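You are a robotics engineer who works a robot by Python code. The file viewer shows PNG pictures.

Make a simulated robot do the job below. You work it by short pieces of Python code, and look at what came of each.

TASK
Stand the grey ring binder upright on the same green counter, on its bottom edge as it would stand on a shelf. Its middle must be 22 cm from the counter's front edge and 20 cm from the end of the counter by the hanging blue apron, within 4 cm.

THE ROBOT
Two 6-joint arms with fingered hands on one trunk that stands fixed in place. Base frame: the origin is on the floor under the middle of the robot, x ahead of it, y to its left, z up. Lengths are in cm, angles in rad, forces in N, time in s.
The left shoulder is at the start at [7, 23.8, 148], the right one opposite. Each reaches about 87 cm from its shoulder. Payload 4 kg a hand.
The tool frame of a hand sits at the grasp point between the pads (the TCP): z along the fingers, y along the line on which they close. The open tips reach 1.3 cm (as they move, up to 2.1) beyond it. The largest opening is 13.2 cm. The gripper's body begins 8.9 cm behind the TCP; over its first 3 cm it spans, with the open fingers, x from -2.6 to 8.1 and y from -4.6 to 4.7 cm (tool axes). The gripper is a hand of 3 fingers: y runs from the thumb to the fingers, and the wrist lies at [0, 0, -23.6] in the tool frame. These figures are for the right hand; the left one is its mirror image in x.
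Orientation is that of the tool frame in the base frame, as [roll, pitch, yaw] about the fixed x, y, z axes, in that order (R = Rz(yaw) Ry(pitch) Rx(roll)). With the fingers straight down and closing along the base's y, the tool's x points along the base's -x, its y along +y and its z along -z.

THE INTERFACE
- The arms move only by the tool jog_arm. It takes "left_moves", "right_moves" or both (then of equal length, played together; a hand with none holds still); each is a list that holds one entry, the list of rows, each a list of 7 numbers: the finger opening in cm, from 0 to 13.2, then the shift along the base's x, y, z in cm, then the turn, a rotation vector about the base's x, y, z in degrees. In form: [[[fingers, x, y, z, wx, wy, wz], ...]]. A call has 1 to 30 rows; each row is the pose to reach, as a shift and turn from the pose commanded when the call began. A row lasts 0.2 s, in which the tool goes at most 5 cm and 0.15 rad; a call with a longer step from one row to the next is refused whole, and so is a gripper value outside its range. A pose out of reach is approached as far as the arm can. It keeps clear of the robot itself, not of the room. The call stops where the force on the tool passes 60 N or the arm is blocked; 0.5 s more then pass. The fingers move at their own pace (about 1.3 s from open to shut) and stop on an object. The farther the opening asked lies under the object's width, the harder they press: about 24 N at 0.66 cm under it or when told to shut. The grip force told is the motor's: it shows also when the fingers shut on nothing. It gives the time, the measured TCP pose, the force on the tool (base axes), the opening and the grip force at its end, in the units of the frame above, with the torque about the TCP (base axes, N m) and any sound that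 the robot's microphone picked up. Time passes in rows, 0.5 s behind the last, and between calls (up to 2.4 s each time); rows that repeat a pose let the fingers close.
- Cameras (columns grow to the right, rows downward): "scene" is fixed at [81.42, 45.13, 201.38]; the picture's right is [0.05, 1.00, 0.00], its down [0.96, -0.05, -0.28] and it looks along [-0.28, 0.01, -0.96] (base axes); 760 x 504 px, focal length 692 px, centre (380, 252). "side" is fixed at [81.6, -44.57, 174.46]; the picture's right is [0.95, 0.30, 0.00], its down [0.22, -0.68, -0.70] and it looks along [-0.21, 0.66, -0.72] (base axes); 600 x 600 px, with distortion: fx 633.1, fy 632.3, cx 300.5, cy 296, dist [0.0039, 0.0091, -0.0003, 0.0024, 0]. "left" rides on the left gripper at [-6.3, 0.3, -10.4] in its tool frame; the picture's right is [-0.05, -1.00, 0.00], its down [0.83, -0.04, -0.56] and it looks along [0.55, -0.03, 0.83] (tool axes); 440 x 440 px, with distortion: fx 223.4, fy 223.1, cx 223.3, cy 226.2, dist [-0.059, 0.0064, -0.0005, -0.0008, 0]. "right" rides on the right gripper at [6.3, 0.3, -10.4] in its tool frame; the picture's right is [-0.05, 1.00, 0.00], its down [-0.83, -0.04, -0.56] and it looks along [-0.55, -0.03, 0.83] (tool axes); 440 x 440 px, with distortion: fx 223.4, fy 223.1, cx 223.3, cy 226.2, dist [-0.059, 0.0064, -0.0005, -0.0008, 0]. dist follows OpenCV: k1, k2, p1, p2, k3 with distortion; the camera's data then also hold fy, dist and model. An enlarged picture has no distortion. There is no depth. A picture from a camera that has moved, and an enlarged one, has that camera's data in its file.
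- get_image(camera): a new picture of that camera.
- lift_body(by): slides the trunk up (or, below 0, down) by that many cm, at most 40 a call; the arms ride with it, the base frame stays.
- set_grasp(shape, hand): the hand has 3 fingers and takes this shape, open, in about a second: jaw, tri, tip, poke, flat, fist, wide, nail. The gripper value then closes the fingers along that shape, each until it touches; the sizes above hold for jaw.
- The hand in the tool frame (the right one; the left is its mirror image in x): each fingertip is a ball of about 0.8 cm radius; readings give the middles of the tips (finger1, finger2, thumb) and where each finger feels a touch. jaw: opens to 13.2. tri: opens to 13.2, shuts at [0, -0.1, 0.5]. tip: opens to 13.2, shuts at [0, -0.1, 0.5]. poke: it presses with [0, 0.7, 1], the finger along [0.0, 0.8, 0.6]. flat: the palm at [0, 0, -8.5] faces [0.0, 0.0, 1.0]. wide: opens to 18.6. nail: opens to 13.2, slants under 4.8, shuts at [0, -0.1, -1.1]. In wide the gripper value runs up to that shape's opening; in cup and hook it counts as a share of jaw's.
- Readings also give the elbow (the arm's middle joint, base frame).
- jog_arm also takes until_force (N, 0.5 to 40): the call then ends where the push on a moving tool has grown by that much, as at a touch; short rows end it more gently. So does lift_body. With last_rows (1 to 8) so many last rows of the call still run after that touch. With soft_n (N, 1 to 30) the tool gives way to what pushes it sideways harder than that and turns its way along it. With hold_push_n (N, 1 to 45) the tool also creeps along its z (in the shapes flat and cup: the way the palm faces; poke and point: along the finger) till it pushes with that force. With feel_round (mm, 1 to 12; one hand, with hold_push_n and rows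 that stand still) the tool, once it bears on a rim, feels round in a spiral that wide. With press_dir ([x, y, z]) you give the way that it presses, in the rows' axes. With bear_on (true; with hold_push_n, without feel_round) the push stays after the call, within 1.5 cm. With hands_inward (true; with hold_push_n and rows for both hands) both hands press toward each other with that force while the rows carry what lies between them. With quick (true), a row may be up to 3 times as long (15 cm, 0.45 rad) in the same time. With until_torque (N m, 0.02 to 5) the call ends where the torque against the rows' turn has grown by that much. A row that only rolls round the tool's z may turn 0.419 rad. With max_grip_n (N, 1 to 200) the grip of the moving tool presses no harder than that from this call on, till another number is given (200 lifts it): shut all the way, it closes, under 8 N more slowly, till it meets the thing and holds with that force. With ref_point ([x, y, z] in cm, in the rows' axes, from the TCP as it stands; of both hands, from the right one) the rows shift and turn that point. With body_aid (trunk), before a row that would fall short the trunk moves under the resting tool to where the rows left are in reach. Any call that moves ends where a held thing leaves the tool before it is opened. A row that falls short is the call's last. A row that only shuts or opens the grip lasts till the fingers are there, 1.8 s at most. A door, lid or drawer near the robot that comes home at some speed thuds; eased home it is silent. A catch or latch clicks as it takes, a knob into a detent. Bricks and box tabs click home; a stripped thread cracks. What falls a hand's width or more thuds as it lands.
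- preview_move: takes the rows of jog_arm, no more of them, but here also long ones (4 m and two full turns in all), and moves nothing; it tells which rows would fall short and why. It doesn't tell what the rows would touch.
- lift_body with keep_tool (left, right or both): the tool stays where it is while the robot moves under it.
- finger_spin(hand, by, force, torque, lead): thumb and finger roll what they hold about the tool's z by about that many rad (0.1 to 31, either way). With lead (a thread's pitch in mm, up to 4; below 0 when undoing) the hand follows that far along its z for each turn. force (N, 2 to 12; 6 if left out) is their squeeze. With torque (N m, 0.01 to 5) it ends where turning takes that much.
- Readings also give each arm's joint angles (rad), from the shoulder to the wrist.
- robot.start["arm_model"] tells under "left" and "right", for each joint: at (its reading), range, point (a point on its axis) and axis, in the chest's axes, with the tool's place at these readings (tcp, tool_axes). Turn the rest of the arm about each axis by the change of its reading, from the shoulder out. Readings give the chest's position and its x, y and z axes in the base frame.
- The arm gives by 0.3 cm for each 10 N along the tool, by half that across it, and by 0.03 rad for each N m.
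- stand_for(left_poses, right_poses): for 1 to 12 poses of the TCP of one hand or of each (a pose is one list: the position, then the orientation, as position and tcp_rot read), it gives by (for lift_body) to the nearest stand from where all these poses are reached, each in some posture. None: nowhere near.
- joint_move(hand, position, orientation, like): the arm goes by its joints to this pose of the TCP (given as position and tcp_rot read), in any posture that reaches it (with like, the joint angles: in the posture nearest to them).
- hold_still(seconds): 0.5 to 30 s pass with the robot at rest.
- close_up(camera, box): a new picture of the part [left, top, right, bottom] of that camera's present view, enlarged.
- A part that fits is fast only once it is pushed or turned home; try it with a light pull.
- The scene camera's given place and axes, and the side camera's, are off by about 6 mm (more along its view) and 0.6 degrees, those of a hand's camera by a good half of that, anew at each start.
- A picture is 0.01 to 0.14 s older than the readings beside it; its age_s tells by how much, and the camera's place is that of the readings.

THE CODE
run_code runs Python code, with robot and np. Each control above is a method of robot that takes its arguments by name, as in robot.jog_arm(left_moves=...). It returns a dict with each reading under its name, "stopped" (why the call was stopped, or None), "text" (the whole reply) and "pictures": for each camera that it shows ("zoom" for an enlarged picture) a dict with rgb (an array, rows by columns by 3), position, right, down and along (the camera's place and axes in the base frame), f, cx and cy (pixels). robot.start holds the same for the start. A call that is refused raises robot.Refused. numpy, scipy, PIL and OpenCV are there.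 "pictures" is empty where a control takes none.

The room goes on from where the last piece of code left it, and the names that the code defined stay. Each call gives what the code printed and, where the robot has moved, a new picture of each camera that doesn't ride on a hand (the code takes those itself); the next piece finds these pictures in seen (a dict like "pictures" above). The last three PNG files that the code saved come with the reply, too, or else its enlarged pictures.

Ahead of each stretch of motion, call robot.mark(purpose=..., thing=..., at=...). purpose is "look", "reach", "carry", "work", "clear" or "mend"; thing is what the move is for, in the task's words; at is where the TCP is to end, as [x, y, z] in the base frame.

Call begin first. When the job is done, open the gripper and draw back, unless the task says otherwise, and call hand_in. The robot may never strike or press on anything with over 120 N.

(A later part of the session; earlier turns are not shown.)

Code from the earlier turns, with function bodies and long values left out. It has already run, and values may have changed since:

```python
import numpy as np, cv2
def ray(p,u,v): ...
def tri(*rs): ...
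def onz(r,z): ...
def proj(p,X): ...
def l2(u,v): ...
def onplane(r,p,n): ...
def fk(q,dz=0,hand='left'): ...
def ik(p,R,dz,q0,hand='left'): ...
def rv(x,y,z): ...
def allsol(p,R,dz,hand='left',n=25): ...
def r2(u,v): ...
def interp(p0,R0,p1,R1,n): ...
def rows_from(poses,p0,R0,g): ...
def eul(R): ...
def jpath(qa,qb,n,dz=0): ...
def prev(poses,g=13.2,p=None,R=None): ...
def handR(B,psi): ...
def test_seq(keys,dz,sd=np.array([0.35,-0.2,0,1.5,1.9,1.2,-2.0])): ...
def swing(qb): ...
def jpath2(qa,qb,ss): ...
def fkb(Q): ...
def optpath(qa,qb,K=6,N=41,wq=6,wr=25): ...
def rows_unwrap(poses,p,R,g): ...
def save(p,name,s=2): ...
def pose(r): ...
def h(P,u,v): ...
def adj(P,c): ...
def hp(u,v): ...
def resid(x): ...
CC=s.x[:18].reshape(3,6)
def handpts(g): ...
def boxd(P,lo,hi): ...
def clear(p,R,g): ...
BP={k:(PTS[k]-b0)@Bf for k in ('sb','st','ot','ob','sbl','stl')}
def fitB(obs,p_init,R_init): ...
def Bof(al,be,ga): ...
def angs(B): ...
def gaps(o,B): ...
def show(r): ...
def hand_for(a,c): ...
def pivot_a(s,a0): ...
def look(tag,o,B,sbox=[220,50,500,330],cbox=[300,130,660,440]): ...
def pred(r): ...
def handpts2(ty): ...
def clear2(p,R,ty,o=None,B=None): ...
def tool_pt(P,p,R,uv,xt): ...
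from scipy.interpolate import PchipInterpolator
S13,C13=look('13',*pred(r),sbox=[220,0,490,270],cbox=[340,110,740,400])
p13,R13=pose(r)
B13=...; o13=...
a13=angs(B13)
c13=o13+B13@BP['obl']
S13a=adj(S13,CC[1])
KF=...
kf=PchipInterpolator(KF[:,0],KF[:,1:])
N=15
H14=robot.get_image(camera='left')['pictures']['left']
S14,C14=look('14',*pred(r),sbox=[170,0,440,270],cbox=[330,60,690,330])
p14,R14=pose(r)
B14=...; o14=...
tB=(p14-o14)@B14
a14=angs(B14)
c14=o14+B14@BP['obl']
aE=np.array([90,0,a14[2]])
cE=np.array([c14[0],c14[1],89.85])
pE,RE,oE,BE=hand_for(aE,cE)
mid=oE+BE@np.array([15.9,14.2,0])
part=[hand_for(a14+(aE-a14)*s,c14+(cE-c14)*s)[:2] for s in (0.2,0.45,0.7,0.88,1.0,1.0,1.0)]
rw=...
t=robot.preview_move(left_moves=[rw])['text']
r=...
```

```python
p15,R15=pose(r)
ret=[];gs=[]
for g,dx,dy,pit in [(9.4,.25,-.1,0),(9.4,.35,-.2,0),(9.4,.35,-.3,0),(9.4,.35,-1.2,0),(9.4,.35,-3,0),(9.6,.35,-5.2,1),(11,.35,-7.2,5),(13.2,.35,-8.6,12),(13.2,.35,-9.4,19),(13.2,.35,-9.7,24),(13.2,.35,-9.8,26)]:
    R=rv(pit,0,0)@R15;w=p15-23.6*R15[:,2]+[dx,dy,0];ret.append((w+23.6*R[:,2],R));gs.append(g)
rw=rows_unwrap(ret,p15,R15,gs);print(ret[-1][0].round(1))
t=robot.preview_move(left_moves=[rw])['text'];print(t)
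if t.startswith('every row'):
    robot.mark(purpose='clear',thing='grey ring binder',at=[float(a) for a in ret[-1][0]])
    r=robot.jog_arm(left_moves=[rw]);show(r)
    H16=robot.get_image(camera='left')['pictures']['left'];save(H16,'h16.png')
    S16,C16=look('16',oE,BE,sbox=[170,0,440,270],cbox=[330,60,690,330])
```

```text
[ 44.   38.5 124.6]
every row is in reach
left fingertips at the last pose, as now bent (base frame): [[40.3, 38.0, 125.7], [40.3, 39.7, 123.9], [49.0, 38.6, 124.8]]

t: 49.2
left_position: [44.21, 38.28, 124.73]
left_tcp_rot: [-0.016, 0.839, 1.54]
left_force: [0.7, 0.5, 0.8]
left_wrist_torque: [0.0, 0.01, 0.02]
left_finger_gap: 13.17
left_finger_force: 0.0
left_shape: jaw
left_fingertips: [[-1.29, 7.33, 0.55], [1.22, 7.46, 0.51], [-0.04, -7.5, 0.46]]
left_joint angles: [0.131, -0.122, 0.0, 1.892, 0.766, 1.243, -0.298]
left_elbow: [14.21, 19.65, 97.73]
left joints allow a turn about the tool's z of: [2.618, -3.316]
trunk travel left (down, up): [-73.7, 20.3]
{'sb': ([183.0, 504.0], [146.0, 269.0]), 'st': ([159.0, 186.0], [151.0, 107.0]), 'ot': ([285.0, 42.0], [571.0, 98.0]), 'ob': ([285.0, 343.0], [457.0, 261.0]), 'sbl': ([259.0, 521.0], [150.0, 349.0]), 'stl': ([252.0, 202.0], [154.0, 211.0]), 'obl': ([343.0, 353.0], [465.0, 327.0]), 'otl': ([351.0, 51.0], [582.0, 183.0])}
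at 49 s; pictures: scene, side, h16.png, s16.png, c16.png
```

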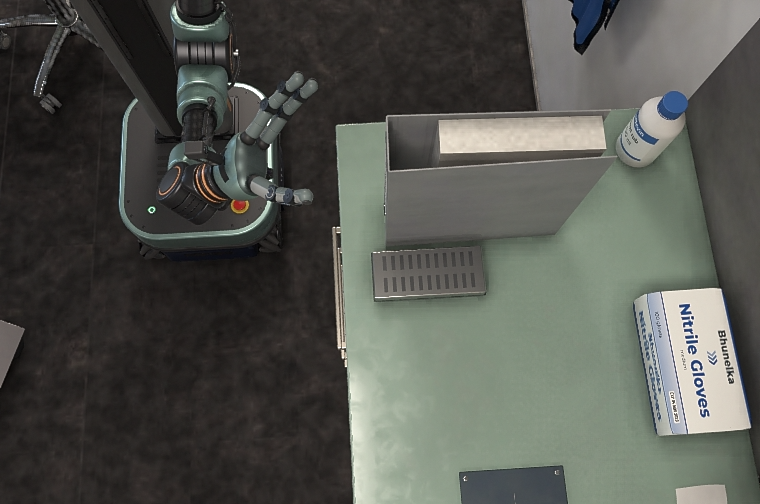

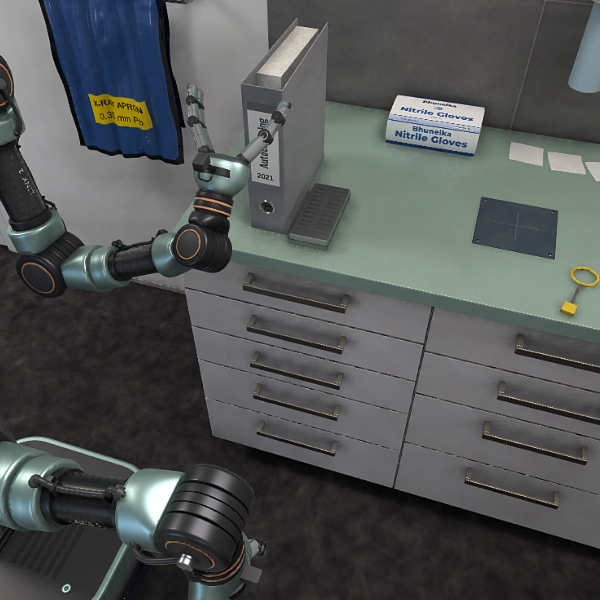

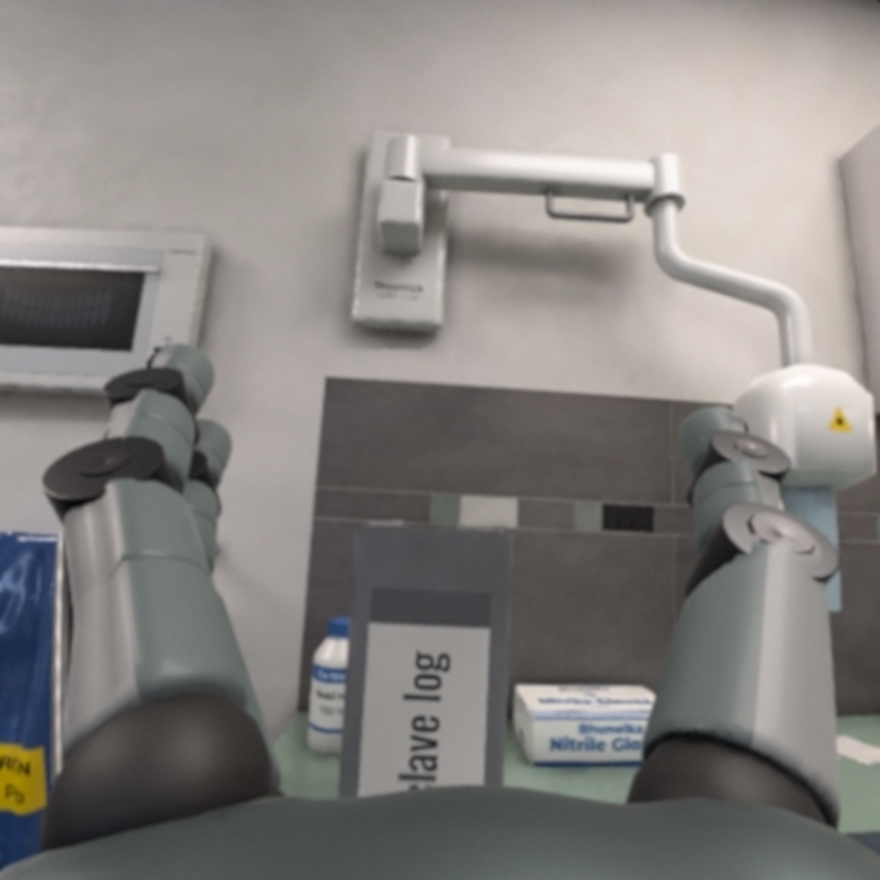

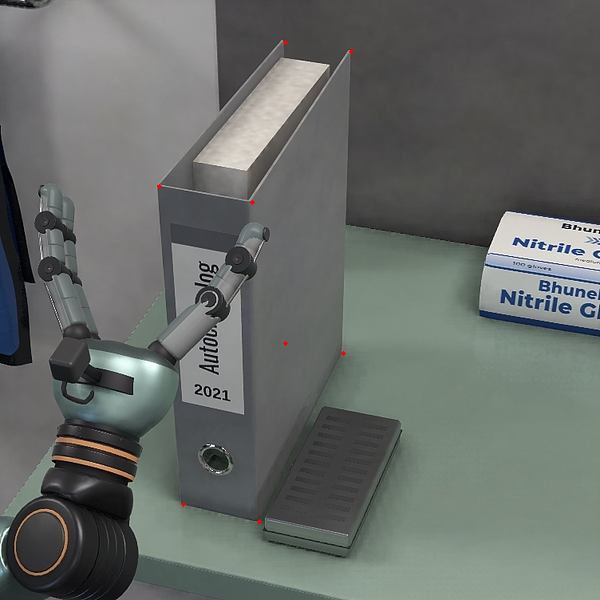

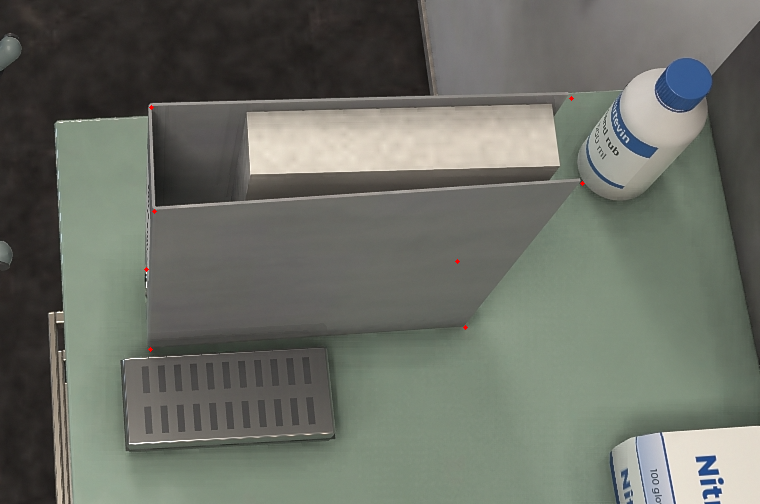

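```python
oF,BF=fitB([('st',0,C16,(149,103)),('ot',0,C16,(569,94)),('stl',0,C16,(153,209)),('otl',0,C16,(581,180)),('sbl',0,C16,(149,348)),('obl',0,C16,(465,326)),
 ('st',1,S16,(157,185)),('stl',1,S16,(250,201)),('ot',1,S16,(284,40)),('otl',1,S16,(350,49)),('sbl',1,S16,(258,520)),('obl',1,S16,(342,352)),('sb',1,S16,(182,504))],oE,BE)
mid=oF+BF@np.array([15.9,14.2,0]);print(angs(BF).round(1),mid.round(1),'from front',round(mid[1]-41.0,1),'from end',round(mid[0]-25.05,1))
print('gloves',onz(ray(adj(S16,CC[1]),479,317),90),'start [60.2 85.75]', 'box',onz(ray(adj(S16,CC[1]),263,541),90),onz(ray(adj(S16,CC[1]),350,559),90))
```

```text
rms 0.03
[90.1 -0.1 -0.4] [ 44.2  62.8 105.9] from front 21.8 from end 19.1
gloves [59.83 88.06 90.  ] start [60.2 85.75] box [49.25 45.93 90.  ] [57.45 46.   90.  ]
at 49 s; pictures: none, as the robot has not moved
```

Request:
hand_in()

```text
Handed in.
```

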